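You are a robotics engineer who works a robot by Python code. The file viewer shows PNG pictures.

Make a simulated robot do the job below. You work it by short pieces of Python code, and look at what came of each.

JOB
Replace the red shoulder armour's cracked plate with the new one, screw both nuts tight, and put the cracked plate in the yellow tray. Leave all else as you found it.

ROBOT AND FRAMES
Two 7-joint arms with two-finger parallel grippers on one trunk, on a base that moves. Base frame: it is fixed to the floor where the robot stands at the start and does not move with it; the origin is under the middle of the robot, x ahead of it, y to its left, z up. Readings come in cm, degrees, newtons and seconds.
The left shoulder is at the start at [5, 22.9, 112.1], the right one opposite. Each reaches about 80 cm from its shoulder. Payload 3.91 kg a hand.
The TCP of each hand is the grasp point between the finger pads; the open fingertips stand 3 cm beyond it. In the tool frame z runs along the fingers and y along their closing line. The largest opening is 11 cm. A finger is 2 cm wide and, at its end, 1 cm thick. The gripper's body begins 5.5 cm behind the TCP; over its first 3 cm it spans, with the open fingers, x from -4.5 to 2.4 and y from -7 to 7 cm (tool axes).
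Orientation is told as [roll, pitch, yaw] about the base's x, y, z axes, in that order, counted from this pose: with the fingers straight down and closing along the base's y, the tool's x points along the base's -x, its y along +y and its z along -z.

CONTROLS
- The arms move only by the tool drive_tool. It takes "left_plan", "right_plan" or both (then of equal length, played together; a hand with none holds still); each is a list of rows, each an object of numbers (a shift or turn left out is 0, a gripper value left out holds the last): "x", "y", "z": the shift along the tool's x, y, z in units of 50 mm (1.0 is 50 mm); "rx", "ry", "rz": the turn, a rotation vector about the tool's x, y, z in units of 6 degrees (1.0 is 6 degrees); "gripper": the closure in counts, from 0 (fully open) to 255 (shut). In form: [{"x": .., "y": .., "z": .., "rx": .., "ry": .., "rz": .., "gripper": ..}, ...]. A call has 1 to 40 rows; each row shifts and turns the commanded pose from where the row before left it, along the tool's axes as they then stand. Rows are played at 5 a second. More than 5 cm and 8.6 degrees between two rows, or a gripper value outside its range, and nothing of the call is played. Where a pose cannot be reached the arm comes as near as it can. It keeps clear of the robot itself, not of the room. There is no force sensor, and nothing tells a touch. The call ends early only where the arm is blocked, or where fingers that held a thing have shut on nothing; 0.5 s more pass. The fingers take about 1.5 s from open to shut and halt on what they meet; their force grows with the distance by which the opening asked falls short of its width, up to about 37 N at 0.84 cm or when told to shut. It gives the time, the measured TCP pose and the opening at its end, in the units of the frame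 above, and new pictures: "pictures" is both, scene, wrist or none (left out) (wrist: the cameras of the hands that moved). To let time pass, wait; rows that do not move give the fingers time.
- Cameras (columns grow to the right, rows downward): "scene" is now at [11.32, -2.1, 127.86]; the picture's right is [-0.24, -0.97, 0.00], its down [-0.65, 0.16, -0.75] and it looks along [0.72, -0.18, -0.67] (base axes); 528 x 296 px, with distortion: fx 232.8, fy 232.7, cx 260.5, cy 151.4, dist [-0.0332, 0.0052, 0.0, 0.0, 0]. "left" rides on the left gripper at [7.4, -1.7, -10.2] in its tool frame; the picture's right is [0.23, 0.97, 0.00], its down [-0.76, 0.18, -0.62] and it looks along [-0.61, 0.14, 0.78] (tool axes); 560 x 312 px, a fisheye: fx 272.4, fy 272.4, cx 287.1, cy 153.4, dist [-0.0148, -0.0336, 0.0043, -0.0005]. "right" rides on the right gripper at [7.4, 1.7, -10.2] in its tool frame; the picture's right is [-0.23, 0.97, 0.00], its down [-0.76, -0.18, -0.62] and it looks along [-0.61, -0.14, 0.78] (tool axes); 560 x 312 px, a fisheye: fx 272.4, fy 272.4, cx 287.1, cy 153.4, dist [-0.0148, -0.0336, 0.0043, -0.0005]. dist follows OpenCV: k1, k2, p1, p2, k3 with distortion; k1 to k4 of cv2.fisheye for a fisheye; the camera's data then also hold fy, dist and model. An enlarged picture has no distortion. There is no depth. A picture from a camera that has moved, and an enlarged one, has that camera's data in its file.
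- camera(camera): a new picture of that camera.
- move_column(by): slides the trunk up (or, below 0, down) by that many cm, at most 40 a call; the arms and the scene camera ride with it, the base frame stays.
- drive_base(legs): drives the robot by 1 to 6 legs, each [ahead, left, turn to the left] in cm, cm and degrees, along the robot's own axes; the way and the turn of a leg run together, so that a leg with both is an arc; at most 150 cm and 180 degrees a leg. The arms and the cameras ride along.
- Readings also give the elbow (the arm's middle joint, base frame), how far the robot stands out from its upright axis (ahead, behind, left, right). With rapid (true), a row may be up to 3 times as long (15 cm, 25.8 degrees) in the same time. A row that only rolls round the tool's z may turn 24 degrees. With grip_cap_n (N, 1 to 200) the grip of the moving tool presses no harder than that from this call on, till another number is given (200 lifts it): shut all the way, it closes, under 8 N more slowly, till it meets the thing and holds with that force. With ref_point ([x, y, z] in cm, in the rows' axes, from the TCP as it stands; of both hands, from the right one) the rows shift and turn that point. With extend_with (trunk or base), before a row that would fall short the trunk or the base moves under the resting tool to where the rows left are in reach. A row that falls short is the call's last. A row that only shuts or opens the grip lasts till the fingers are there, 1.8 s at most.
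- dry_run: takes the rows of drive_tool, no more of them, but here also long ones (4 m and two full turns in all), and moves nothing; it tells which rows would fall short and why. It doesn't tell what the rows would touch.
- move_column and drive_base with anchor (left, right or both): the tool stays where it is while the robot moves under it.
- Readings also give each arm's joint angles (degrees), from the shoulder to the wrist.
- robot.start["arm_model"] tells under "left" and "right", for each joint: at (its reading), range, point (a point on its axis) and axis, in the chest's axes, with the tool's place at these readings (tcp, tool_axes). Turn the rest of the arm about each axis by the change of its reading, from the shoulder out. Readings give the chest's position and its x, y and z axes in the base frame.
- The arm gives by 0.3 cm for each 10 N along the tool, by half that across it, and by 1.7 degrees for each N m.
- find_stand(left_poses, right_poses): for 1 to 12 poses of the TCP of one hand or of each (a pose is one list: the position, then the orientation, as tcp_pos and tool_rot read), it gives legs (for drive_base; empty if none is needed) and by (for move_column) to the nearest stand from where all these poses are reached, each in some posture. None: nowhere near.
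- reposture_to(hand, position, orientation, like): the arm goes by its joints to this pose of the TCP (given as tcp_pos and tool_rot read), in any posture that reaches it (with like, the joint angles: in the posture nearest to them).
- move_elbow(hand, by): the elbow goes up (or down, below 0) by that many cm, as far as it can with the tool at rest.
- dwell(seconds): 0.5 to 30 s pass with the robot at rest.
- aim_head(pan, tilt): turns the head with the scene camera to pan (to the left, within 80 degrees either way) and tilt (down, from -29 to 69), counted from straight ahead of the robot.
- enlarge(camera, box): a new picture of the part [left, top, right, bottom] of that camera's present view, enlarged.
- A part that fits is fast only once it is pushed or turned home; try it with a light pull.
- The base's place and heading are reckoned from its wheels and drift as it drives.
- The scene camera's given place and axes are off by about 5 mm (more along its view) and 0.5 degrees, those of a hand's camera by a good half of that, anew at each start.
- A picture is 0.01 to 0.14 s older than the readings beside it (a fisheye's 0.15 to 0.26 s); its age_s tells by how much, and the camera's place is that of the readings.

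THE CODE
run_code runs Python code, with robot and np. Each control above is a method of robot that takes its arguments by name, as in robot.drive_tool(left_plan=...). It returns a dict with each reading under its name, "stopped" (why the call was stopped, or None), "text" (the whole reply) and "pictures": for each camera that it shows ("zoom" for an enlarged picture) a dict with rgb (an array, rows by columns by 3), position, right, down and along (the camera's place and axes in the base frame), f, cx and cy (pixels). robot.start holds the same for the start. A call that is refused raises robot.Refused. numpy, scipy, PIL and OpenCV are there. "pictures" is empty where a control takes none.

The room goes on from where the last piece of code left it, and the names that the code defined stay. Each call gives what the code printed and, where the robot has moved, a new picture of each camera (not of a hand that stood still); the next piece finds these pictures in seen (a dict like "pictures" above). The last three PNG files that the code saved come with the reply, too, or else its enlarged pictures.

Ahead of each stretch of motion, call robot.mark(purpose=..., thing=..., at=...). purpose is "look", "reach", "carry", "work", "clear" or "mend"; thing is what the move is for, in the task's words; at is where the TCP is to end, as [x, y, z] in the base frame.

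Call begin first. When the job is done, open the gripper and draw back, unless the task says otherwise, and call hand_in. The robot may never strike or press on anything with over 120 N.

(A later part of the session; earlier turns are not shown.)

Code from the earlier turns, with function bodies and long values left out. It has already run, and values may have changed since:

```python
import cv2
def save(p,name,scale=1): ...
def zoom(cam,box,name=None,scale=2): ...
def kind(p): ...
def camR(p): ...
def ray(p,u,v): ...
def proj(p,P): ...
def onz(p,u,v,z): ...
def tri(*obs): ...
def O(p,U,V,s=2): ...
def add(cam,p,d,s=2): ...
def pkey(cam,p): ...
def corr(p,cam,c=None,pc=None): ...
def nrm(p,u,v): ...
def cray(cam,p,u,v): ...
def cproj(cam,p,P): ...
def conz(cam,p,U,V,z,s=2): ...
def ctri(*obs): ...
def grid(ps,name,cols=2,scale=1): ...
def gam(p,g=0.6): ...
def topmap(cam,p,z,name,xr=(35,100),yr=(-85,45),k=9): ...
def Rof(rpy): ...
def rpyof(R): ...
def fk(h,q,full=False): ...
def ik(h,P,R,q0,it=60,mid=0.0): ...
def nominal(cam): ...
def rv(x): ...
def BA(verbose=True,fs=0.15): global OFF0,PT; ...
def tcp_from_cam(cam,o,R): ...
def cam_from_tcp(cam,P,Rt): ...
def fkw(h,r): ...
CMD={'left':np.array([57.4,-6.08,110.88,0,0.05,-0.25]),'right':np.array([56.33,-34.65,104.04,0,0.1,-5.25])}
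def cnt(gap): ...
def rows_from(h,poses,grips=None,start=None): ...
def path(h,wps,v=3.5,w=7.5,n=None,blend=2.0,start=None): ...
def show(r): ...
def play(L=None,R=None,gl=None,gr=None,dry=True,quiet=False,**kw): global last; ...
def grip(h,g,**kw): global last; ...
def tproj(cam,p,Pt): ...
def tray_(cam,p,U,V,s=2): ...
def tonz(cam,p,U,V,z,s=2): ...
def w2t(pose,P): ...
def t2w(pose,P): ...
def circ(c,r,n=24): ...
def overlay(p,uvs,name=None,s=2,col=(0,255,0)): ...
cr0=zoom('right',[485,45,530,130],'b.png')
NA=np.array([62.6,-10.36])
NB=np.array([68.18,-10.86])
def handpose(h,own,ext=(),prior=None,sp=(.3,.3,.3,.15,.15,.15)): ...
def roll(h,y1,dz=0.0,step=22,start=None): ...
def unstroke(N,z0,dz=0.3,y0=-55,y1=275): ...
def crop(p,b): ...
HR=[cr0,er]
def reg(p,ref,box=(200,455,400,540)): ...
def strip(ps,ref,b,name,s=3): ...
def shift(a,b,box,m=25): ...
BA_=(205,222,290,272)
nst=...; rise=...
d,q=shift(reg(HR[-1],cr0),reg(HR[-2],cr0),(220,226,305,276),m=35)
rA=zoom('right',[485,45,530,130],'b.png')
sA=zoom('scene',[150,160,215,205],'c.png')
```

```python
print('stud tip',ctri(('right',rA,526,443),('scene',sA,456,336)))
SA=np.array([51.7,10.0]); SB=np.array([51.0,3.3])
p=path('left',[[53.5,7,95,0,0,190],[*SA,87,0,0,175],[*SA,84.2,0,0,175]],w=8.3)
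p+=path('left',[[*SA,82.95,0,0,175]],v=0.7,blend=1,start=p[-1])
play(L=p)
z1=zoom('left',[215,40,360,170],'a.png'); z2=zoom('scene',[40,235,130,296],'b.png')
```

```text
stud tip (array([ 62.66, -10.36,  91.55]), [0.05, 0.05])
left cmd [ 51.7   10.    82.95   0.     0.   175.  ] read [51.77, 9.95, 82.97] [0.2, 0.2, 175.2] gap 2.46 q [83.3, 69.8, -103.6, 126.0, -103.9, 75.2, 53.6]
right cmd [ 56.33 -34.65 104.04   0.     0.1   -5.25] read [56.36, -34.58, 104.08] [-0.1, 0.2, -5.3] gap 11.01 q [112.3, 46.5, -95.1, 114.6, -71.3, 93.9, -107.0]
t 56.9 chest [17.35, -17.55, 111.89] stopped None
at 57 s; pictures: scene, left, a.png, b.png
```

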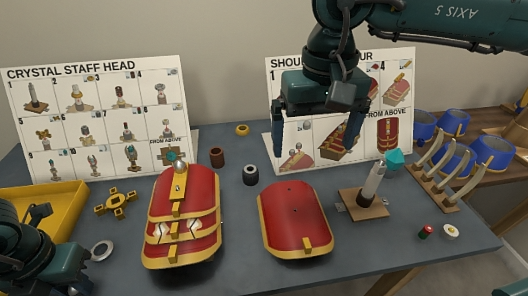

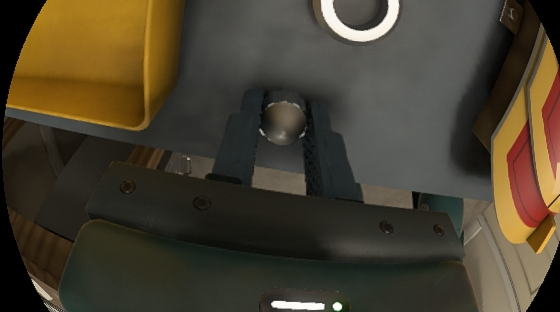

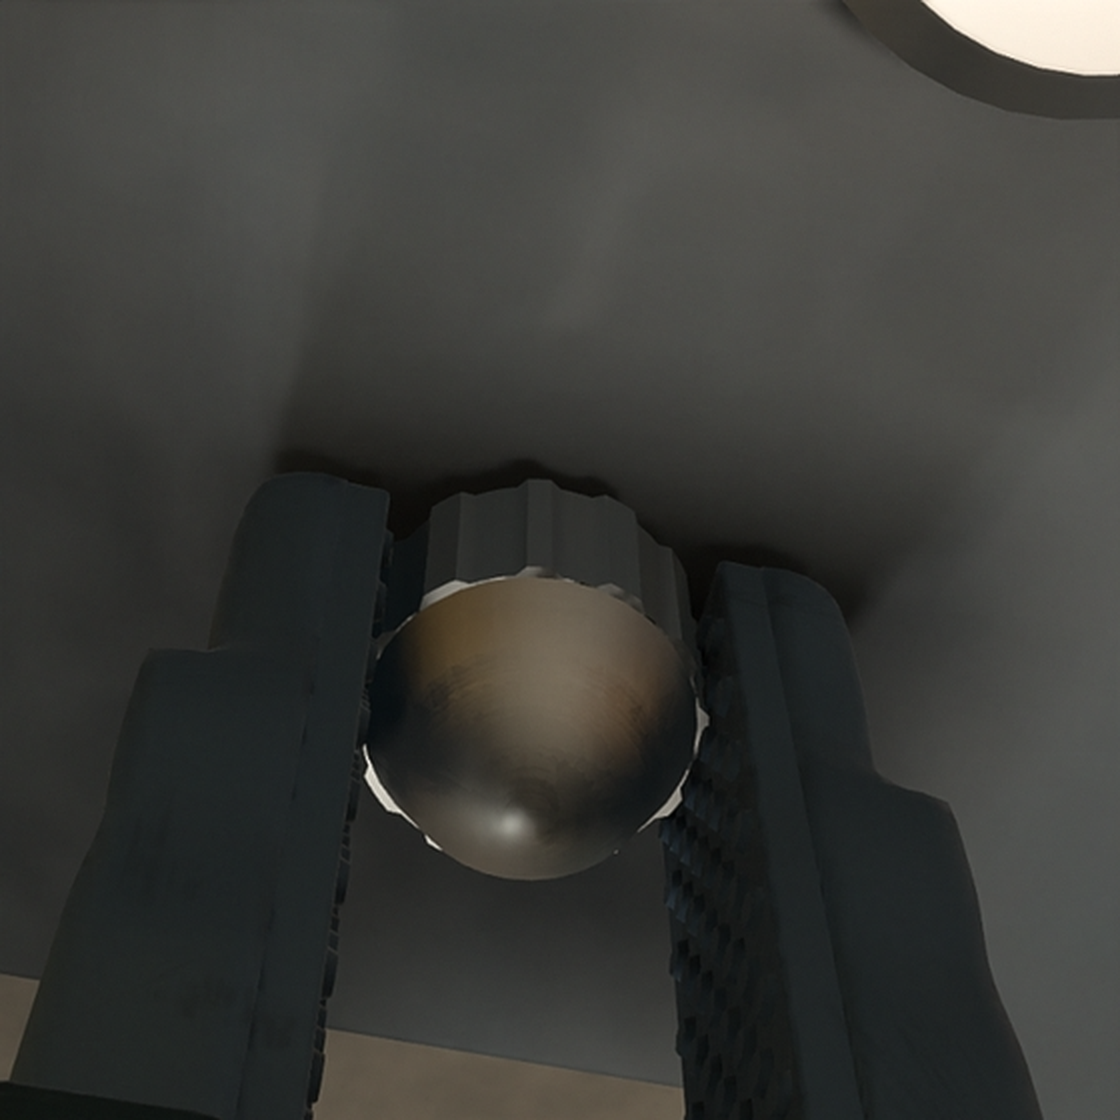

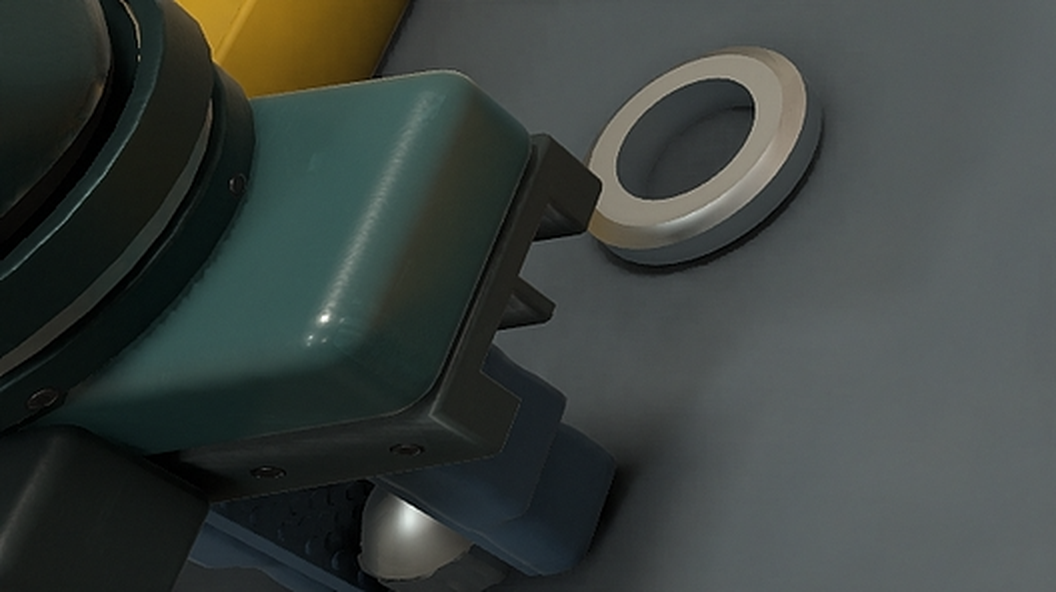

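```python
play(L=[np.array([*SA,82.75,0,0,175.])],quiet=True)
robot.mark(purpose='clear',thing='front nut',at=[*SA,88])
grip('left',cnt(3.9))
relA=zoom('left',[215,40,360,170])
robot.mark(purpose='reach',thing='rear nut',at=[*NB,93.4])
play(L=path('left',[[*SA,88,0,0,155],[54,6,97.5,0,0,85],[*NB,98.5,0,0,-45],[*NB,97,0,0,-53]],w=8.3))
z1=zoom('left',[215,0,395,150])
overlay(z1,[tproj('left',z1,circ([0,0,97+.1-91.62],1.33))],'a.png'); save(relA,'b.png',2)
```

```text
grip left gap 3.82 [51.71, 9.77, 83.01] [0.0, 0.2, 175.0] None
left cmd [ 68.18 -10.86  97.     0.     0.   -53.  ] read [68.26, -10.8, 96.98] [0.1, -0.3, -53.0] gap 3.88 q [94.5, 21.2, -89.3, 82.2, -86.3, 92.7, -171.6]
right cmd [ 56.33 -34.65 104.04   0.     0.1   -5.25] read [56.36, -34.74, 104.17] [-0.1, 0.2, -5.3] gap 11.01 q [112.3, 46.5, -95.1, 114.6, -71.3, 93.9, -107.0]
t 64.4 chest [17.41, -17.52, 111.9] stopped None
at 64 s; pictures: scene, left, a.png, b.png
```

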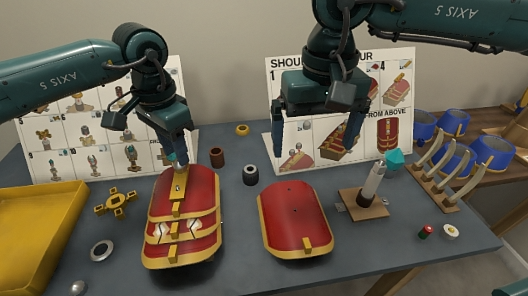

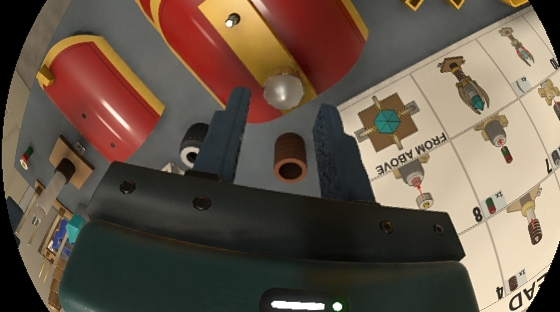

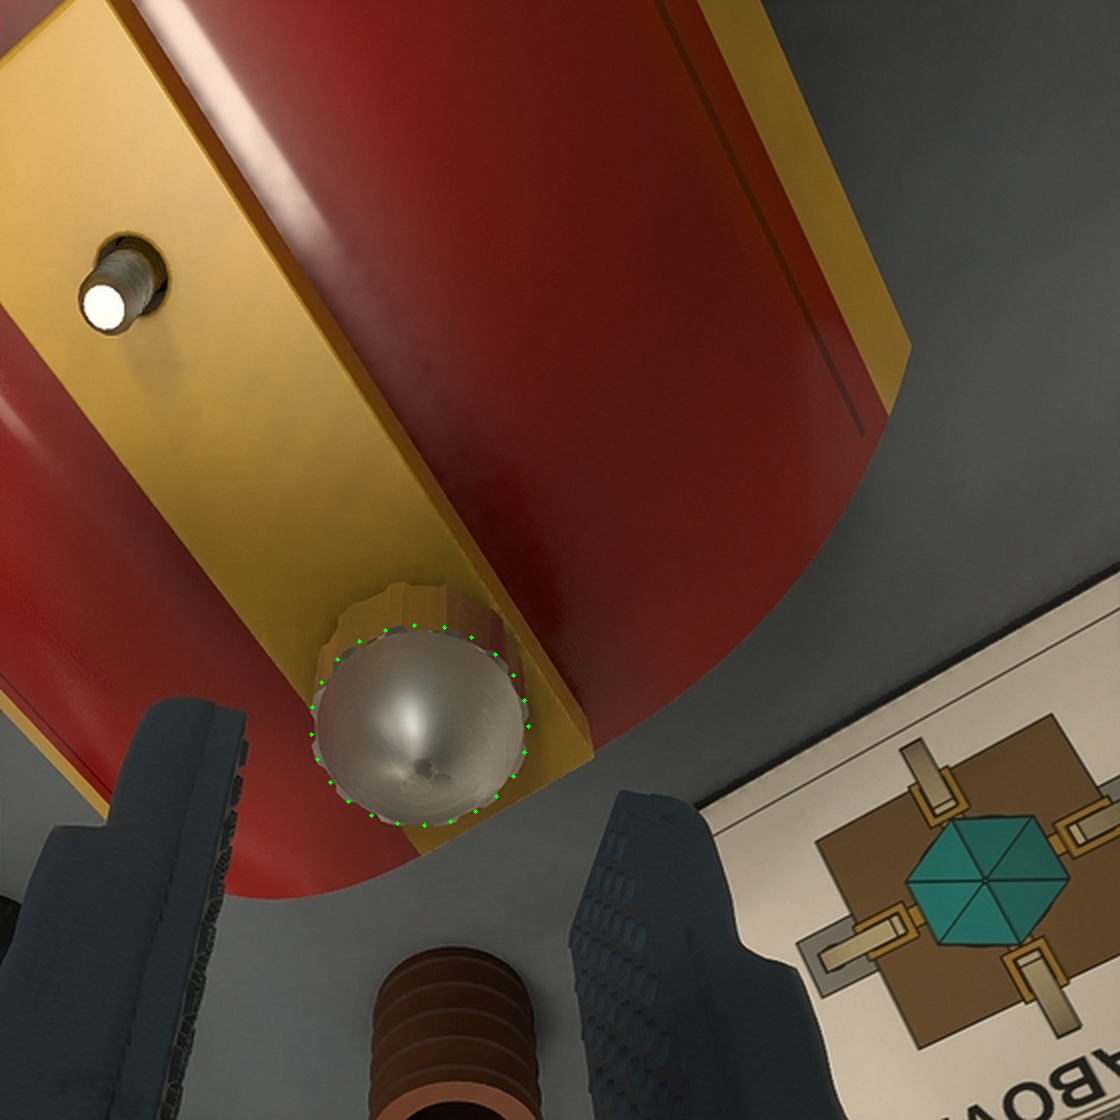

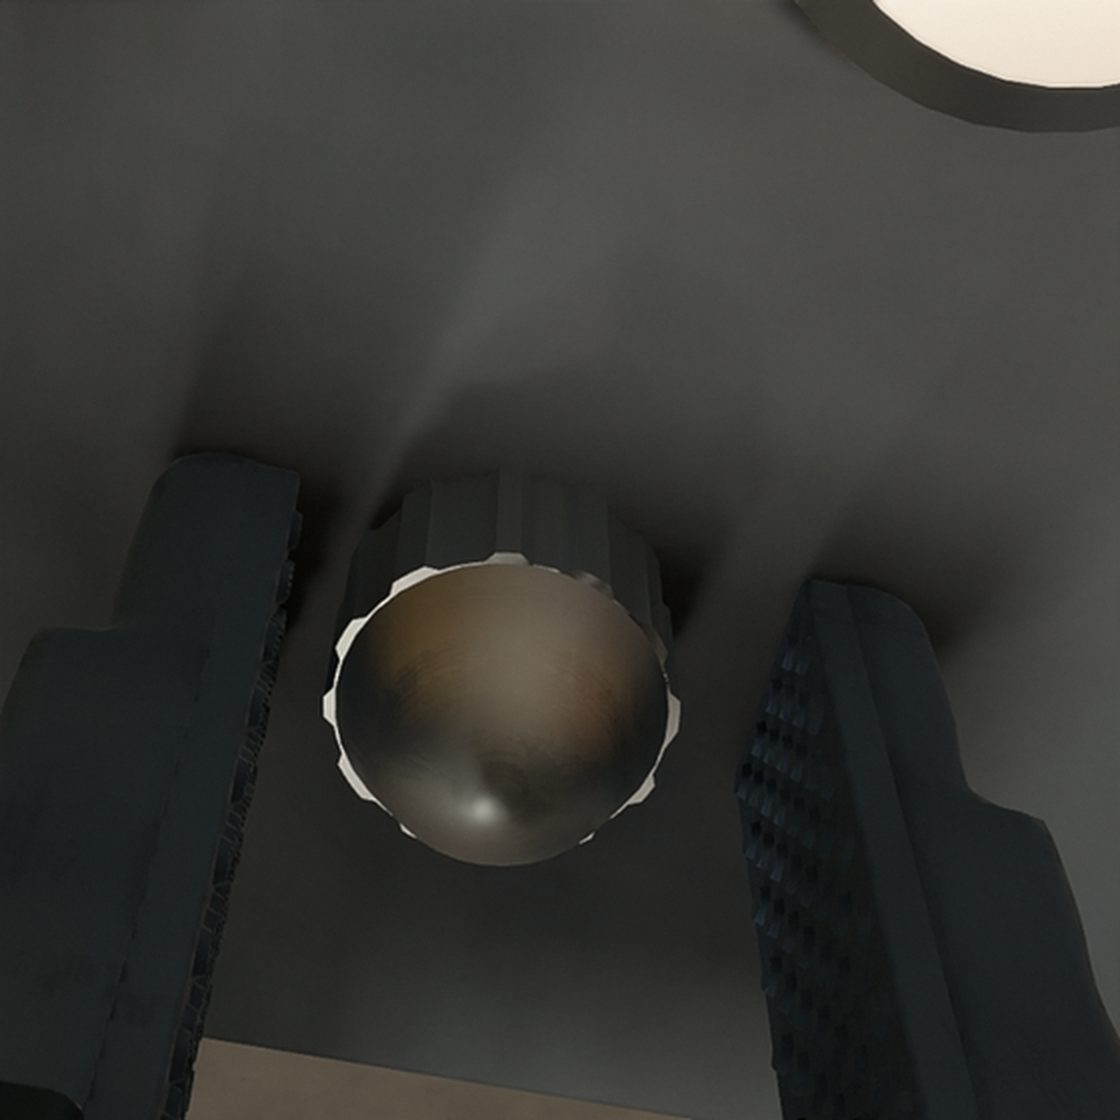

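```python
stA=z1
play(L=path('left',[[*NB,93.5,0,0,-48]],v=1.5),quiet=True)
RB=(410,48,545,135)
HB=[zoom('right',[485,45,530,130])]
robot.mark(purpose='work',thing='rear nut',at=[*NB,94.2])
grip('left',255)
play(L=roll('left',283,0.15))
HB.append(zoom('right',[485,45,530,130],'b.png')); z1=zoom('left',[215,40,360,170],'a.png')
```

```text
grip left gap 2.51 [68.25, -10.83, 93.47] [0.0, -0.2, -48.1] None
left cmd [ 68.18 -10.86  93.65   0.     0.   283.  ] read [68.14, -10.81, 93.46] [0.0, -0.1, -77.0] gap 2.51 q [94.9, 21.0, -96.2, 82.5, -84.9, 86.1, 164.4]
right cmd [ 56.33 -34.65 104.04   0.     0.1   -5.25] read [56.36, -34.75, 104.16] [-0.1, 0.2, -5.3] gap 11.01 q [112.2, 46.5, -95.2, 114.7, -71.5, 93.7, -106.9]
t 69.9 chest [17.49, -17.47, 112.06] stopped None
at 70 s; pictures: scene, left, b.png, a.png
```

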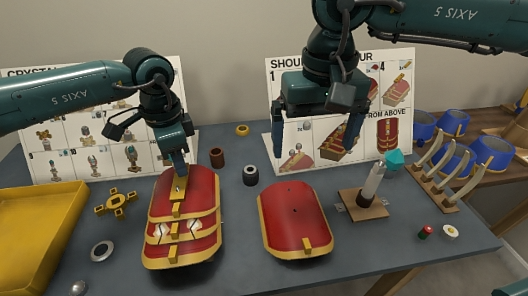

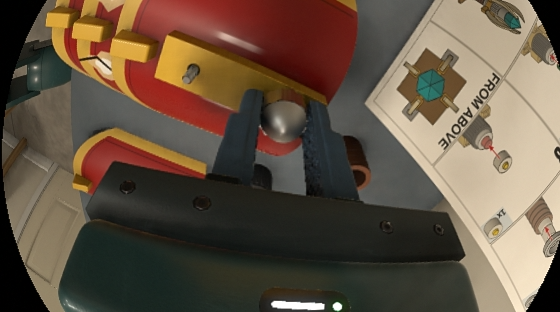

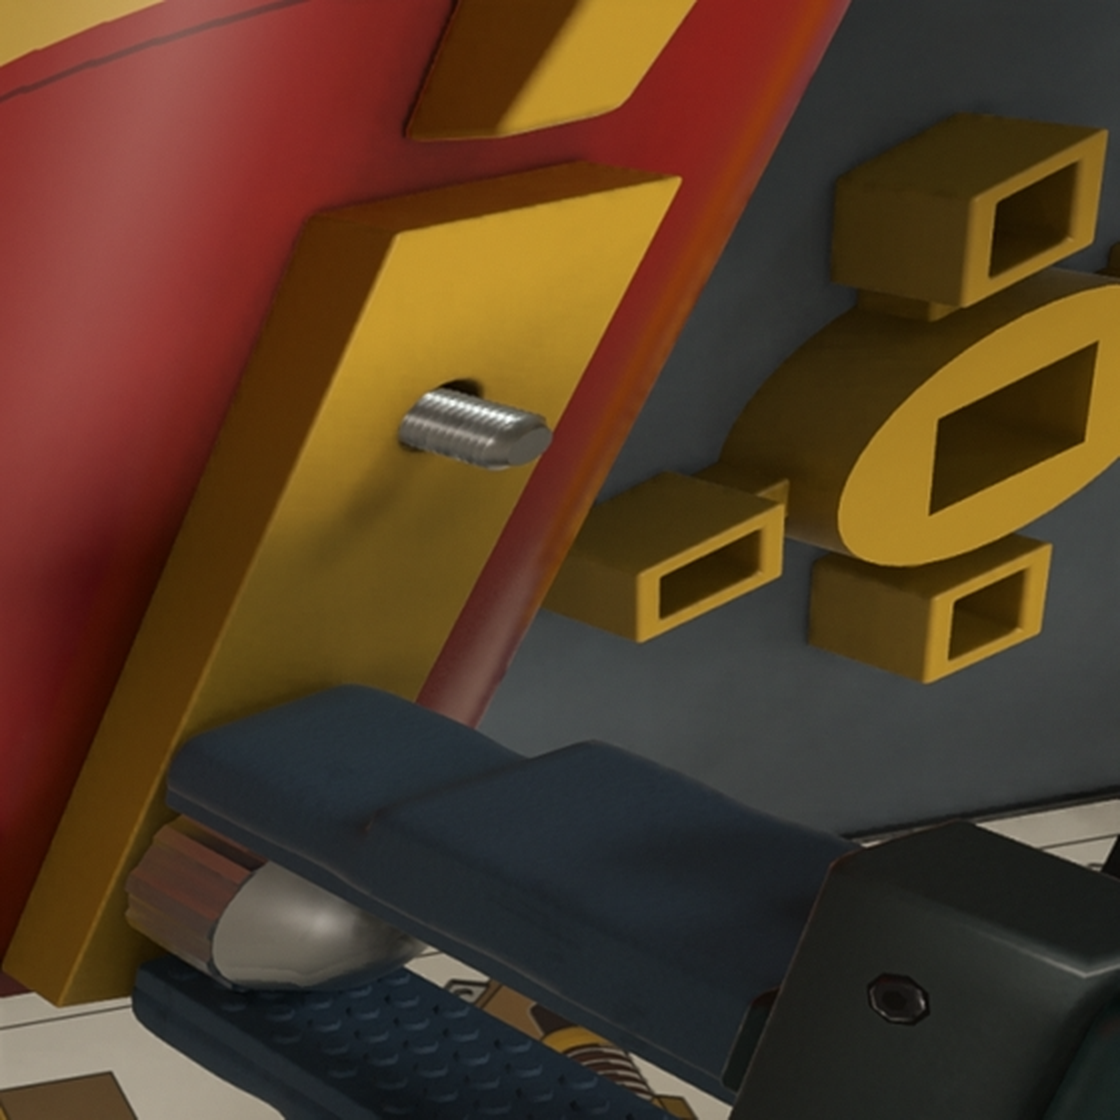

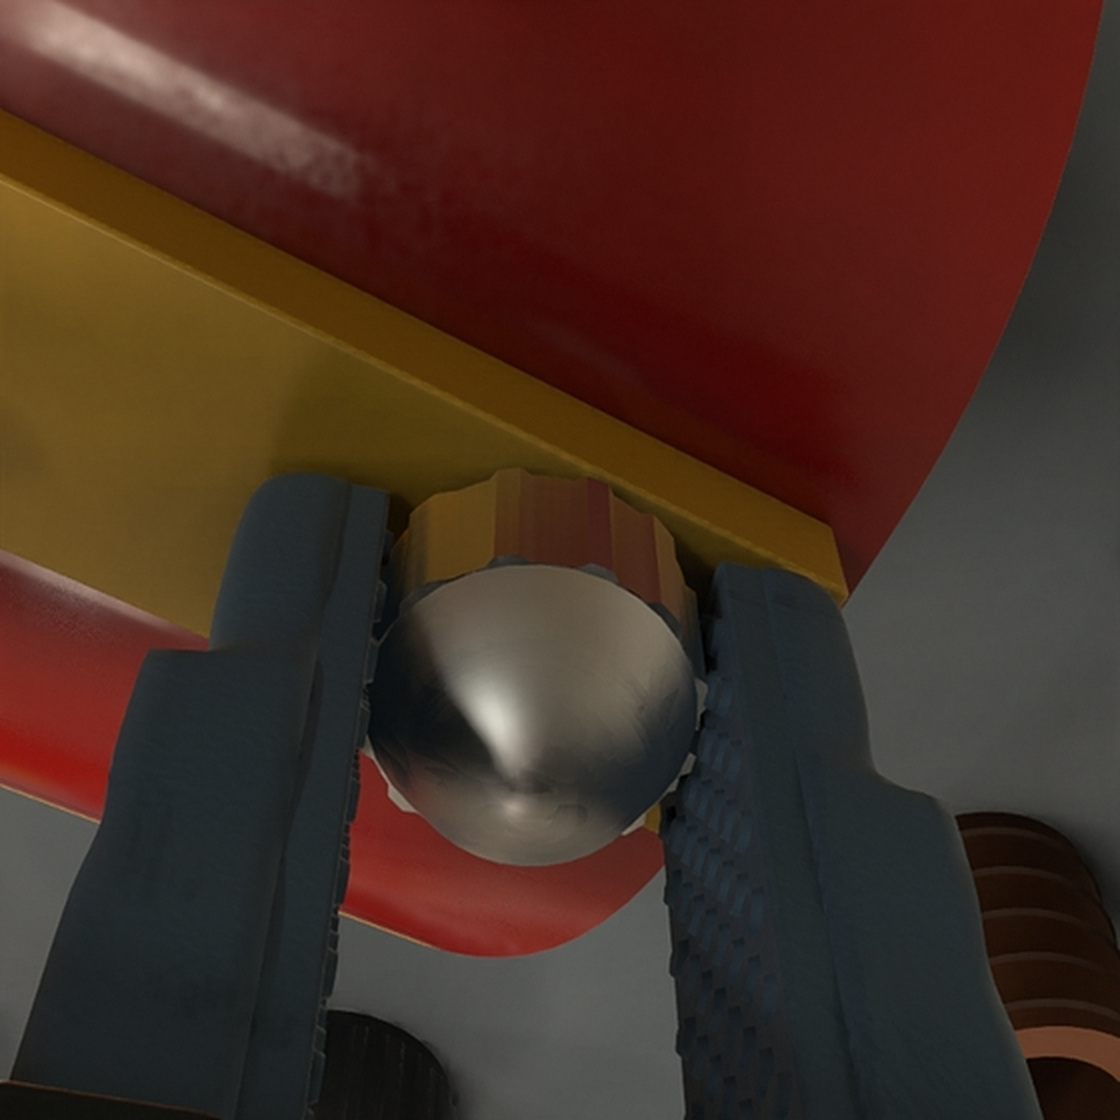

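```python
kB=(cproj('right',cr0,[68.2,-11.9,92.6])-cproj('right',cr0,[68.2,-11.9,91.6]))[0,0]
rise=0.09; nst=1
for k in range(4):
    unstroke(NB,93.55+rise,dz=0.12 if k<2 else 0.35,y0=-48,y1=283); nst+=1
    HB.append(zoom('right',[485,45,530,130]))
    o=int((rise-.1)*kB); d,q=shift(reg(HB[-1],HB[1],RB),reg(HB[-2],HB[1],RB),(100+o,452+o//3,165+o,495+o//3)); print('stroke',nst,'rise',d/kB,q)
    if abs(d[0]/kB-0.09)>0.08 or q<0.8: break
    rise+=0.092
save(HB[-1],'a.png',2)
```

```text
grip left gap 3.56 [68.13, -10.81, 93.45] [0.0, -0.1, -77.0] None
grip left gap 2.4 [68.29, -11.03, 93.72] [-0.2, -0.1, -48.2] None
left cmd [ 68.18 -10.86  93.76   0.     0.   283.  ] read [68.27, -10.99, 93.79] [0.0, -0.2, -77.0] gap 2.39 q [91.6, 21.1, -92.2, 82.4, -88.3, 88.5, 164.5]
right cmd [ 56.33 -34.65 104.04   0.     0.1   -5.25] read [56.35, -34.77, 104.15] [-0.1, 0.2, -5.3] gap 11.01 q [111.6, 46.6, -95.6, 115.1, -72.2, 93.1, -106.8]
t 78.5 chest [17.34, -17.43, 112.7] stopped None
stroke 2 rise [0.09758016 0.03478596] 0.9937165975570679
grip left gap 3.58 [68.17, -10.79, 93.65] [0.0, -0.1, -76.8] None
grip left gap 2.41 [68.15, -10.97, 93.58] [-0.1, 0.1, -48.2] None
left cmd [ 68.18 -10.86  93.85   0.     0.   283.  ] read [68.18, -10.91, 93.74] [0.0, 0.3, -76.8] gap 2.38 q [92.3, 21.0, -92.4, 82.3, -87.7, 88.8, 164.7]
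right cmd [ 56.33 -34.65 104.04   0.     0.1   -5.25] read [56.37, -34.75, 104.17] [-0.1, 0.2, -5.3] gap 11.01 q [111.9, 46.6, -95.2, 114.9, -71.8, 93.6, -106.9]
t 87.4 chest [17.38, -17.52, 112.27] stopped None
stroke 3 rise [0.08347985 0.0798591 ] 0.9815957546234131
grip left gap 3.58 [68.19, -10.92, 93.74] [0.1, 0.0, -77.4] None
grip left gap 2.48 [68.2, -10.87, 93.76] [-0.1, -0.2, -48.2] None
left cmd [ 68.18 -10.86  94.17   0.     0.   283.  ] read [68.11, -10.86, 93.93] [-0.1, -0.1, -77.2] gap 2.48 q [90.7, 21.4, -91.1, 82.7, -89.1, 89.1, 164.4]
right cmd [ 56.33 -34.65 104.04   0.     0.1   -5.25] read [56.41, -34.76, 104.14] [-0.1, 0.2, -5.3] gap 11.01 q [111.4, 46.7, -95.8, 115.3, -72.5, 92.8, -106.8]
t 96.2 chest [17.41, -17.64, 112.95] stopped None
stroke 4 rise [0.08429219 0.07976107] 0.9803974628448486
grip left gap 3.59 [68.12, -10.82, 93.98] [-0.1, -0.1, -77.2] None
grip left gap 2.35 [68.22, -10.77, 93.82] [-0.1, -0.3, -47.8] None
left cmd [ 68.18 -10.86  94.27   0.     0.   283.  ] read [68.15, -10.92, 94.12] [-0.1, -0.2, -77.0] gap 2.34 q [91.1, 21.2, -90.9, 82.3, -88.8, 89.5, 164.3]
right cmd [ 56.33 -34.65 104.04   0.     0.1   -5.25] read [56.36, -34.73, 104.18] [-0.1, 0.1, -5.3] gap 11.01 q [112.0, 46.6, -96.4, 115.2, -72.1, 92.5, -106.9]
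t 106.3 chest [17.39, -17.51, 112.8] stopped None
stroke 5 rise [0.19279339 0.14178461] 0.9813370704650879
at 106 s; pictures: scene, left, a.png
```

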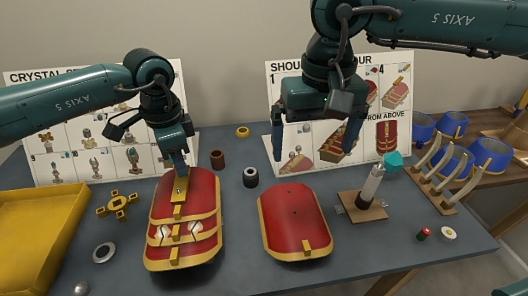

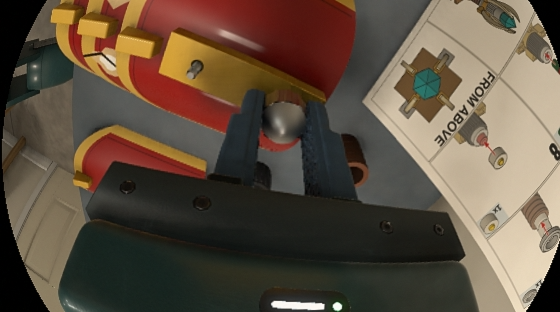

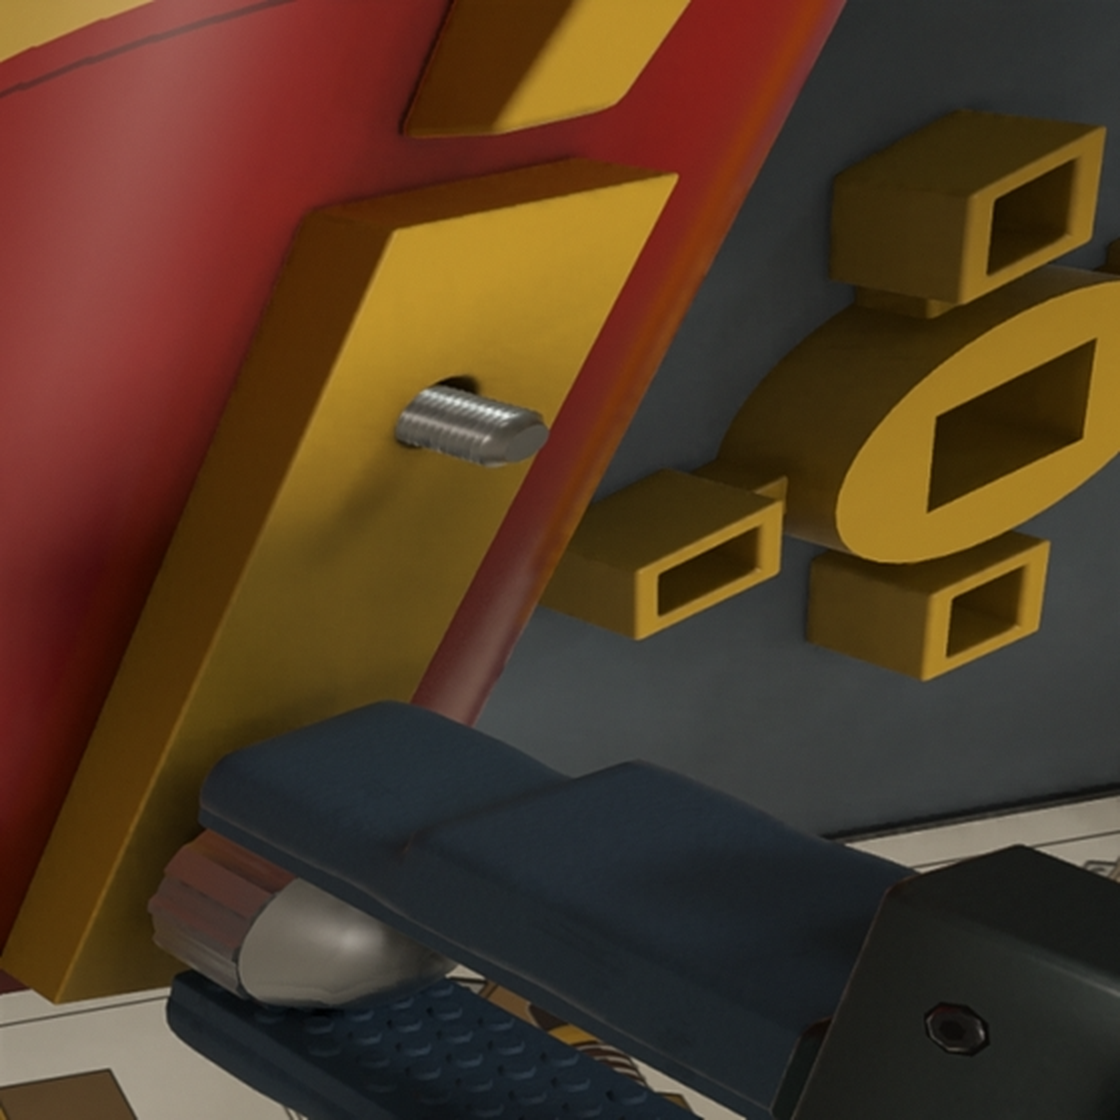

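```python
robot.mark(purpose='carry',thing='rear nut',at=[*SB,83.2])
play(L=path('left',[[*NB,94.8,0,0,283]],v=0.4,blend=1),quiet=True)
HB.append(zoom('right',[485,45,530,130])); d,q=shift(reg(HB[-1],HB[1],RB),reg(HB[-2],HB[1],RB),(113,460,178,503),m=35); print(d/kB,q,last['left_tcp_pos'])
if d[0]/kB>0.35:
    play(L=path('left',[[*NB,97.2,0,0,283]],v=1.5))
inB=zoom('left',[215,40,360,170],'a.png'); rB=zoom('right',[485,45,530,130],'b.png'); sB=zoom('scene',[150,160,215,205],'c.png')
```

```text
[0.48625374 0.385565  ] 0.9655026197433472 [68.22, -10.79, 94.8]
left cmd [ 68.18 -10.86  97.2    0.     0.   283.  ] read [68.11, -10.89, 97.15] [0.0, -0.2, -77.2] gap 2.34 q [93.7, 21.3, -89.3, 82.5, -86.8, 92.3, 164.3]
right cmd [ 56.33 -34.65 104.04   0.     0.1   -5.25] read [56.36, -34.75, 104.16] [-0.1, 0.2, -5.3] gap 11.01 q [112.0, 46.6, -96.4, 115.2, -72.1, 92.5, -106.9]
t 108.3 chest [17.4, -17.53, 112.8] stopped None
at 108 s; pictures: scene, left, a.png, b.png, c.png
```

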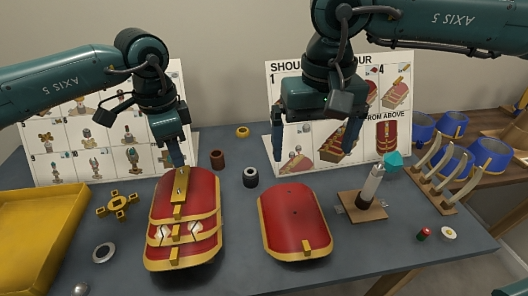

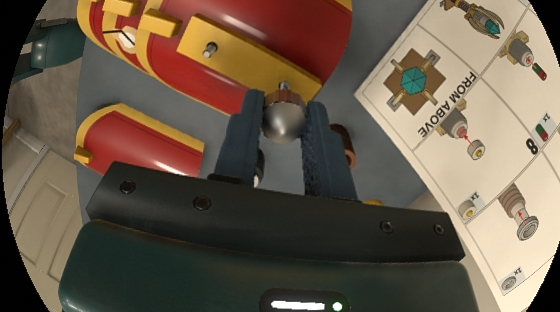

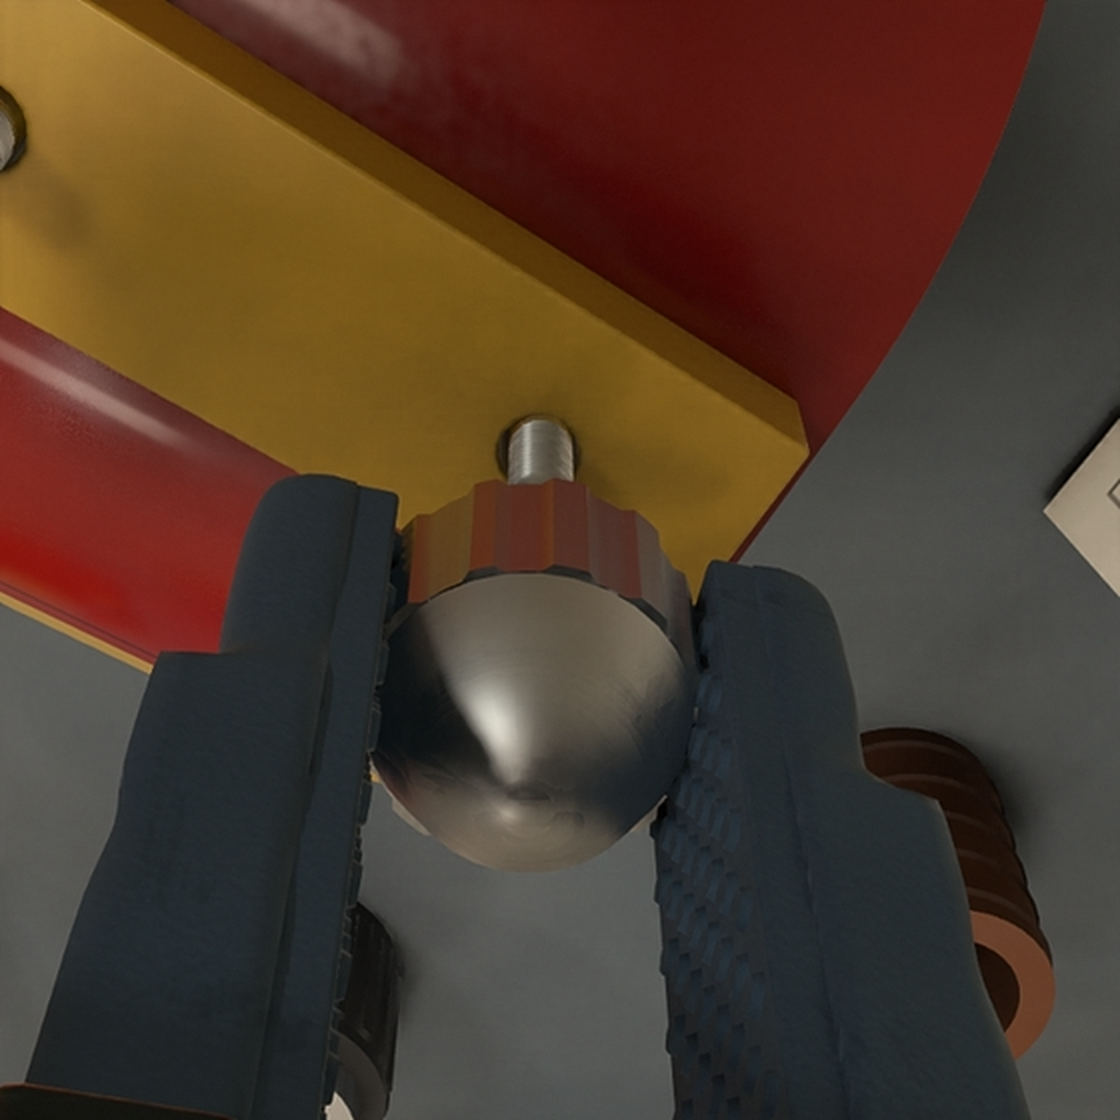

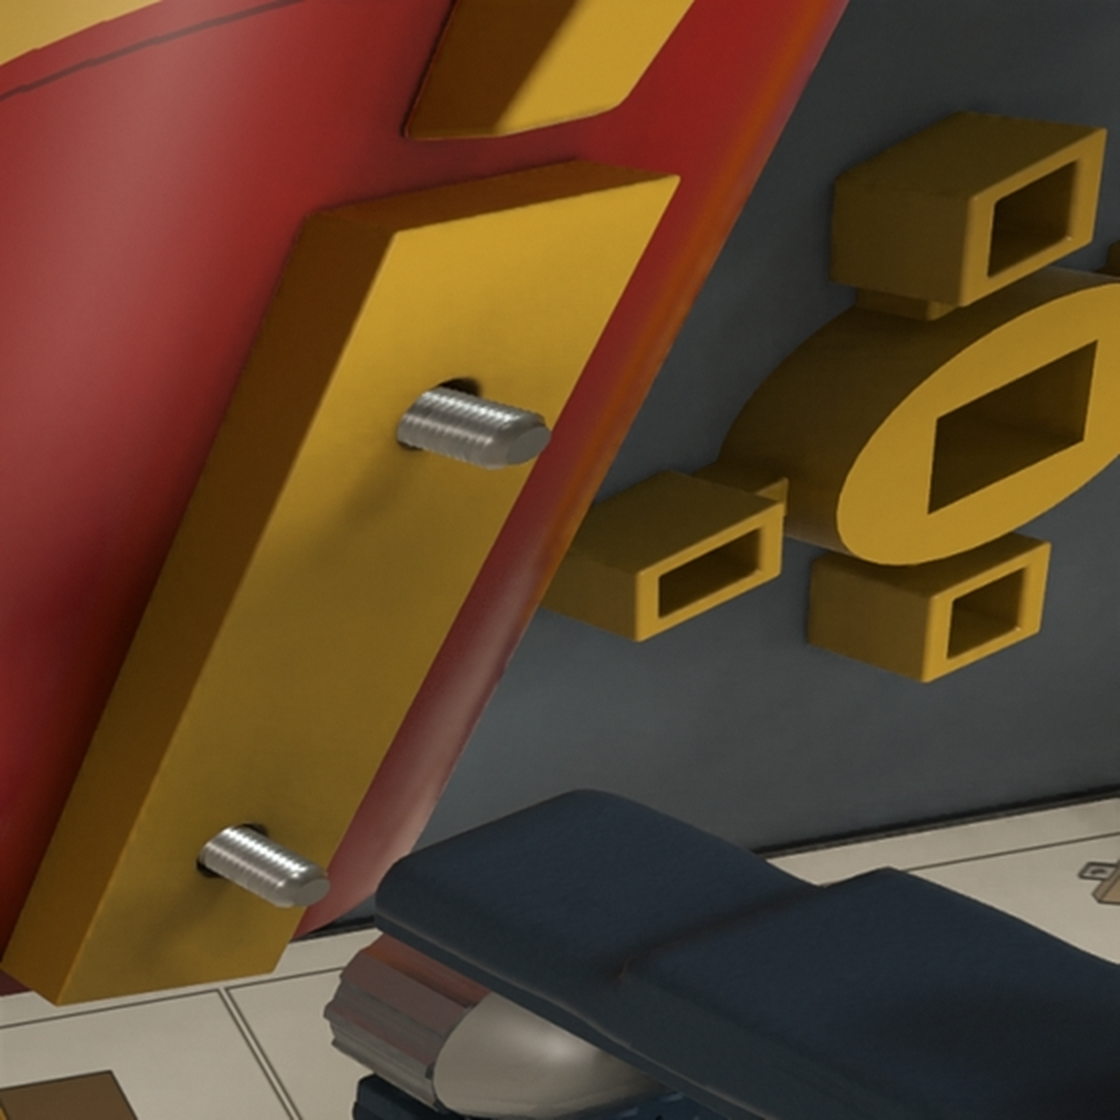

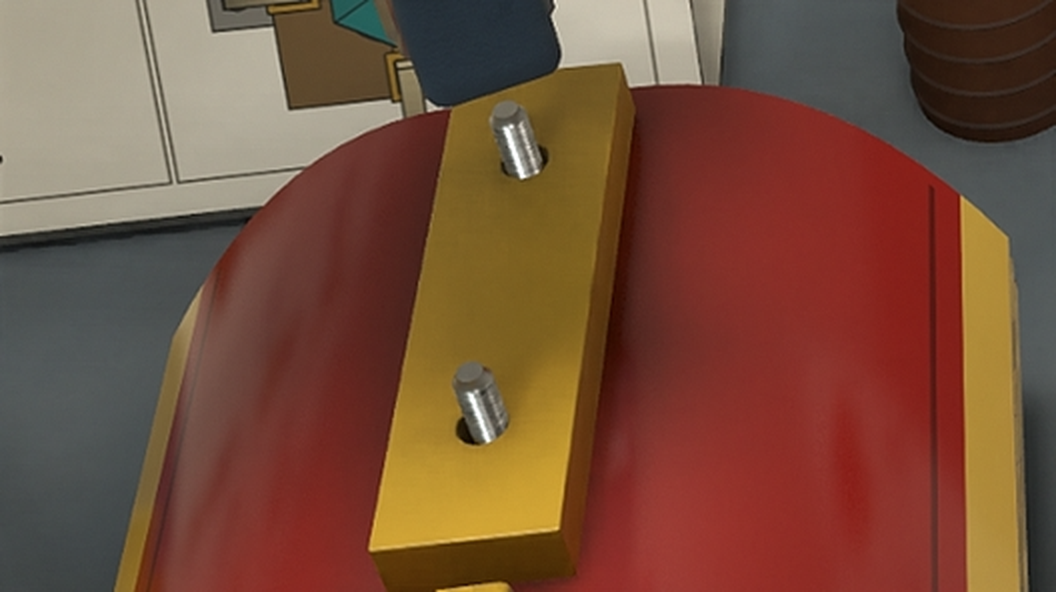

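```python
add('left',stA,{'stA':(103,307),'p3BL':(911,346),'p3redBL':(888,416),'bar2BL':(593,756),'bar2BR':(422,857)})
add('right',rB,{'stA':(530,441),'stB':(314,888),'bar2FR':(393,235),'bar2FL':(680,176),'bar2BR':(59,1005),'bar2BL':(273,972),'sqFR':(937,417),'sqFL':(1096,340),'sqBL':(1084,441),'sqBR':(928,514),'xF_tl':(1106,129),'xR_tb':(640,642)})
add('scene',sB,{'stA':(470,371),'stB':(507,109),'bar2FL':(369,551),'bar2FR':(560,531),'bar2BR':(621,63),'p3redBR':(960,195)})
BA(verbose=['stA','stB','bar2FL','bar2FR','bar2BL','bar2BR','nutA','nutB','xF_bl'])
bc=np.mean([PT[k] for k in ('bar2FL','bar2FR','bar2BL','bar2BR')],0); bd=PT['bar2BL']+PT['bar2BR']-PT['bar2FL']-PT['bar2FR']; byaw=np.degrees(np.arctan2(bd[1],bd[0])); print(bc,byaw)
p=path('left',[[54,3,97,0,0,195],[*SB,88,0,0,175],[*SB,84.3,0,0,175]],w=8.3)
p+=path('left',[[*SB,83.1,0,0,175]],v=0.7,blend=1,start=p[-1])
q=path('right',[[bc[0],bc[1]-1,100,0,0,byaw],[bc[0],bc[1],96.5,0,0,byaw]])
q=[CMD['right']]*(len(p)-len(q))+q; print(len(p))
play(L=p,R=q,gr=cnt(4.4))
b1=zoom('right',[170,0,380,170],'a.png'); z1=zoom('left',[215,40,360,170],'b.png')
```

```text
scene [-0.81 -0.05  1.38 -0.04 -0.15  0.06  0.06] sd [0.11 0.12 0.17 0.13 0.12 0.11 0.14]
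left [ 0.16  0.14 -0.37 -0.02  0.15  0.19 -0.01] sd [0.03 0.05 0.12 0.11 0.1  0.07 0.13]
right [-0.06  0.25  0.2   0.12  0.01 -0.3   0.02] sd [0.03 0.05 0.12 0.12 0.11 0.08 0.13]
scene [ 11.32  -2.1  127.86] [ 0.23 -0.2  -0.   -0.01  0.07 -0.07]
left [ 32.51   9.84 121.04] [ 0.27 -0.23 -0.11  0.05 -0.05 -0.1 ]
right [ 30.97 -27.16 114.  ] [ 0.11 -0.29 -0.06 -0.21 -0.07 -0.12]
right [ 31.92 -14.63 114.17] [ 0.1  -0.21 -0.03  0.27  0.12 -0.34]
left [ 49.94  -7.7  121.09] [-0.04 -0.08 -0.04  0.09  0.01 -0.03]
right [ 49.12 -32.51 114.17] [ 0.01  0.08  0.06 -0.03  0.02  0.18]
scene [ 28.67 -19.7  127.77] [-0.03  0.01  0.    0.04 -0.06 -0.07]
left [ 56.47  -5.87 108.34] [ 0.09 -0.07  0.13 -0.08  0.09 -0.12]
left [ 62.25  -6.12 107.14] [ 0.04  0.04  0.05  0.04 -0.    0.06]
right [ 49.23 -32.44 114.25] [-0.08 -0.01  0.02 -0.02  0.03  0.09]
scene [ 28.68 -19.7  128.61] [ 0.01  0.02 -0.   -0.02 -0.01 -0.01]
xF_bl [65.67  5.45 79.89] sd [0.1  0.09 0.17] [0.01 0.02 0.02 0.01]
nutA [ 62.57 -10.42  91.62] sd [0.09 0.06 0.16] [0.02 0.01 0.01]
nutB [ 68.25 -10.92  91.5 ] sd [0.12 0.06 0.18] [0.02 0.02]
stA [ 62.52 -10.41  91.59] sd [0.08 0.07 0.14] [0.01 0.01 0.02]
bar2BL [70.41 -9.84 90.29] sd [0.1  0.07 0.15] [0.01 0.01]
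bar2BR [ 70.09 -12.58  90.32] sd [0.1  0.07 0.14] [0.01 0.01 0.01]
stB [ 68.04 -10.96  91.62] sd [0.11 0.08 0.15] [0.02 0.02]
bar2FR [ 60.24 -11.44  90.29] sd [0.09 0.08 0.15] [0.02 0.02]
bar2FL [60.54 -8.69 90.32] sd [0.09 0.08 0.15] [0.01 0.01]
rms 0.029 off [-0.01  0.01  0.01  0.2  -0.16 -0.16]
[ 65.32099696 -10.63821703  90.30274558] -6.630378534272772
20
left cmd [ 51.    3.3  83.1   0.    0.  175. ] read [51.0, 3.33, 82.97] [-0.1, 0.2, 174.9] gap 2.34 q [76.8, 58.3, -98.8, 127.7, -108.2, 78.6, 66.8]
right cmd [ 65.32 -10.64  96.5    0.     0.    -6.63] read [65.3, -10.46, 96.46] [0.1, -0.1, -6.5] gap 4.41 q [99.6, -1.3, -99.0, 69.6, -77.8, 84.7, -104.2]
t 112.7 chest [17.36, -17.49, 112.75] stopped None
at 113 s; pictures: scene, right, left, a.png, b.png
```

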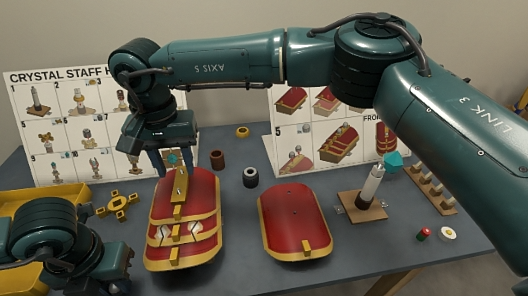

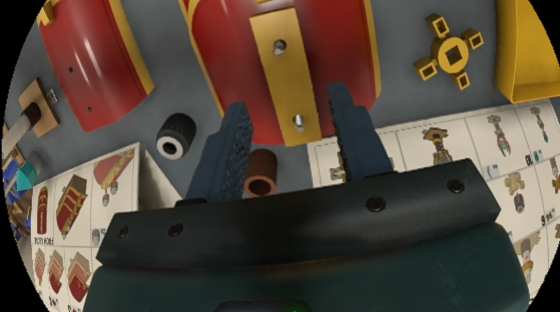

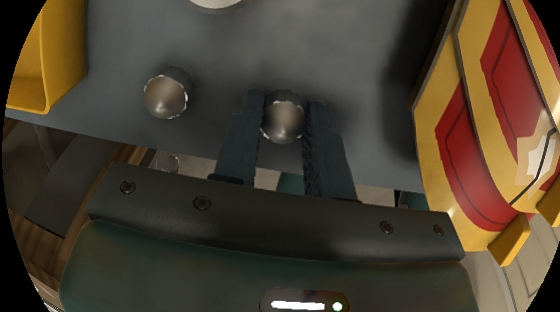

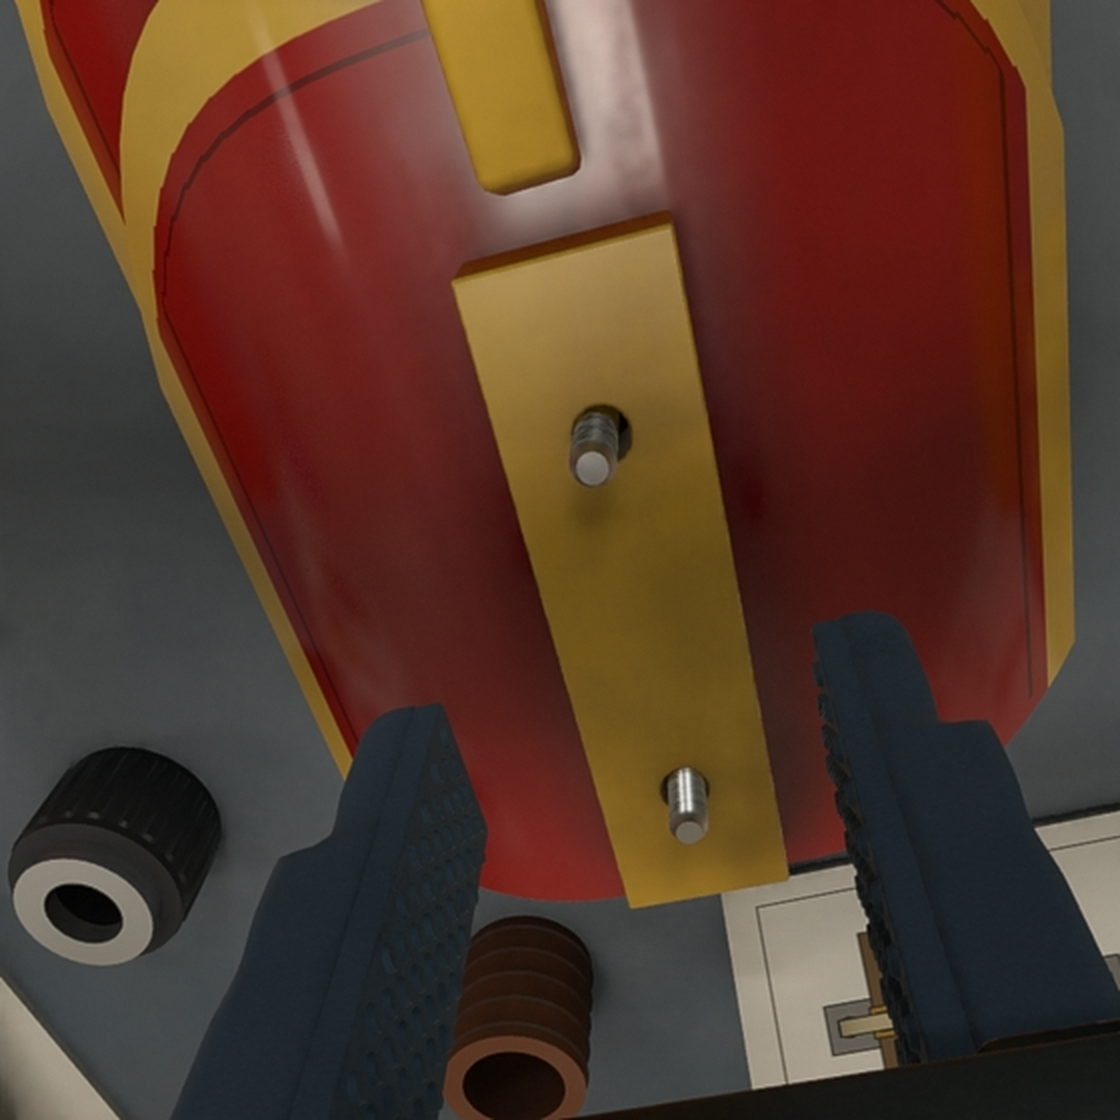

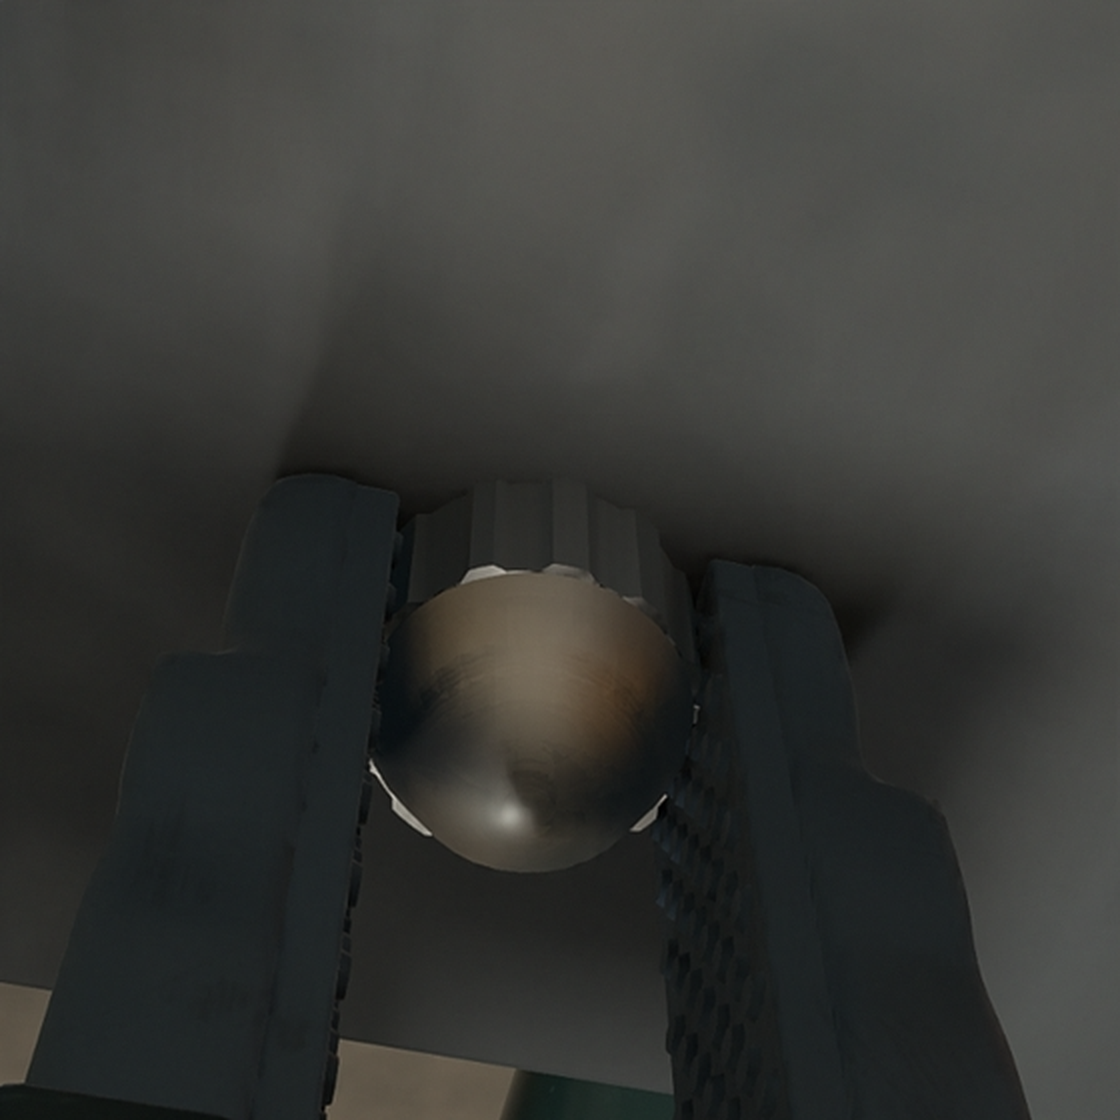

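```python
o_={'stA':(593,467),'stB':(689,831),'bar2FR':(452,283),'bar2FL':(673,223),'bar2BR':(632,909),'bar2BL':(789,880),'p3redFR':(158,330),'p3redFL':(1026,93),'p3redBL':(1048,688),'p3BL':(1075,638)}
x=handpose('right',[(b1,u,v,k) for k,(u,v) in o_.items()]); add('right',b1,o_)
b2=zoom('right',[405,0,500,100],'a.png'); b3=zoom('right',[35,20,165,140],'b.png')
```

```text
pose [ 65.21 -10.73  96.6    0.02  -0.12  -6.47] minus cmd [-0.11 -0.09  0.1   0.02 -0.12  0.16] res [0.02 0.04 0.03 0.   0.02 0.01 0.12 0.07 0.02 0.05]
at 113 s; pictures: a.png, b.png
```

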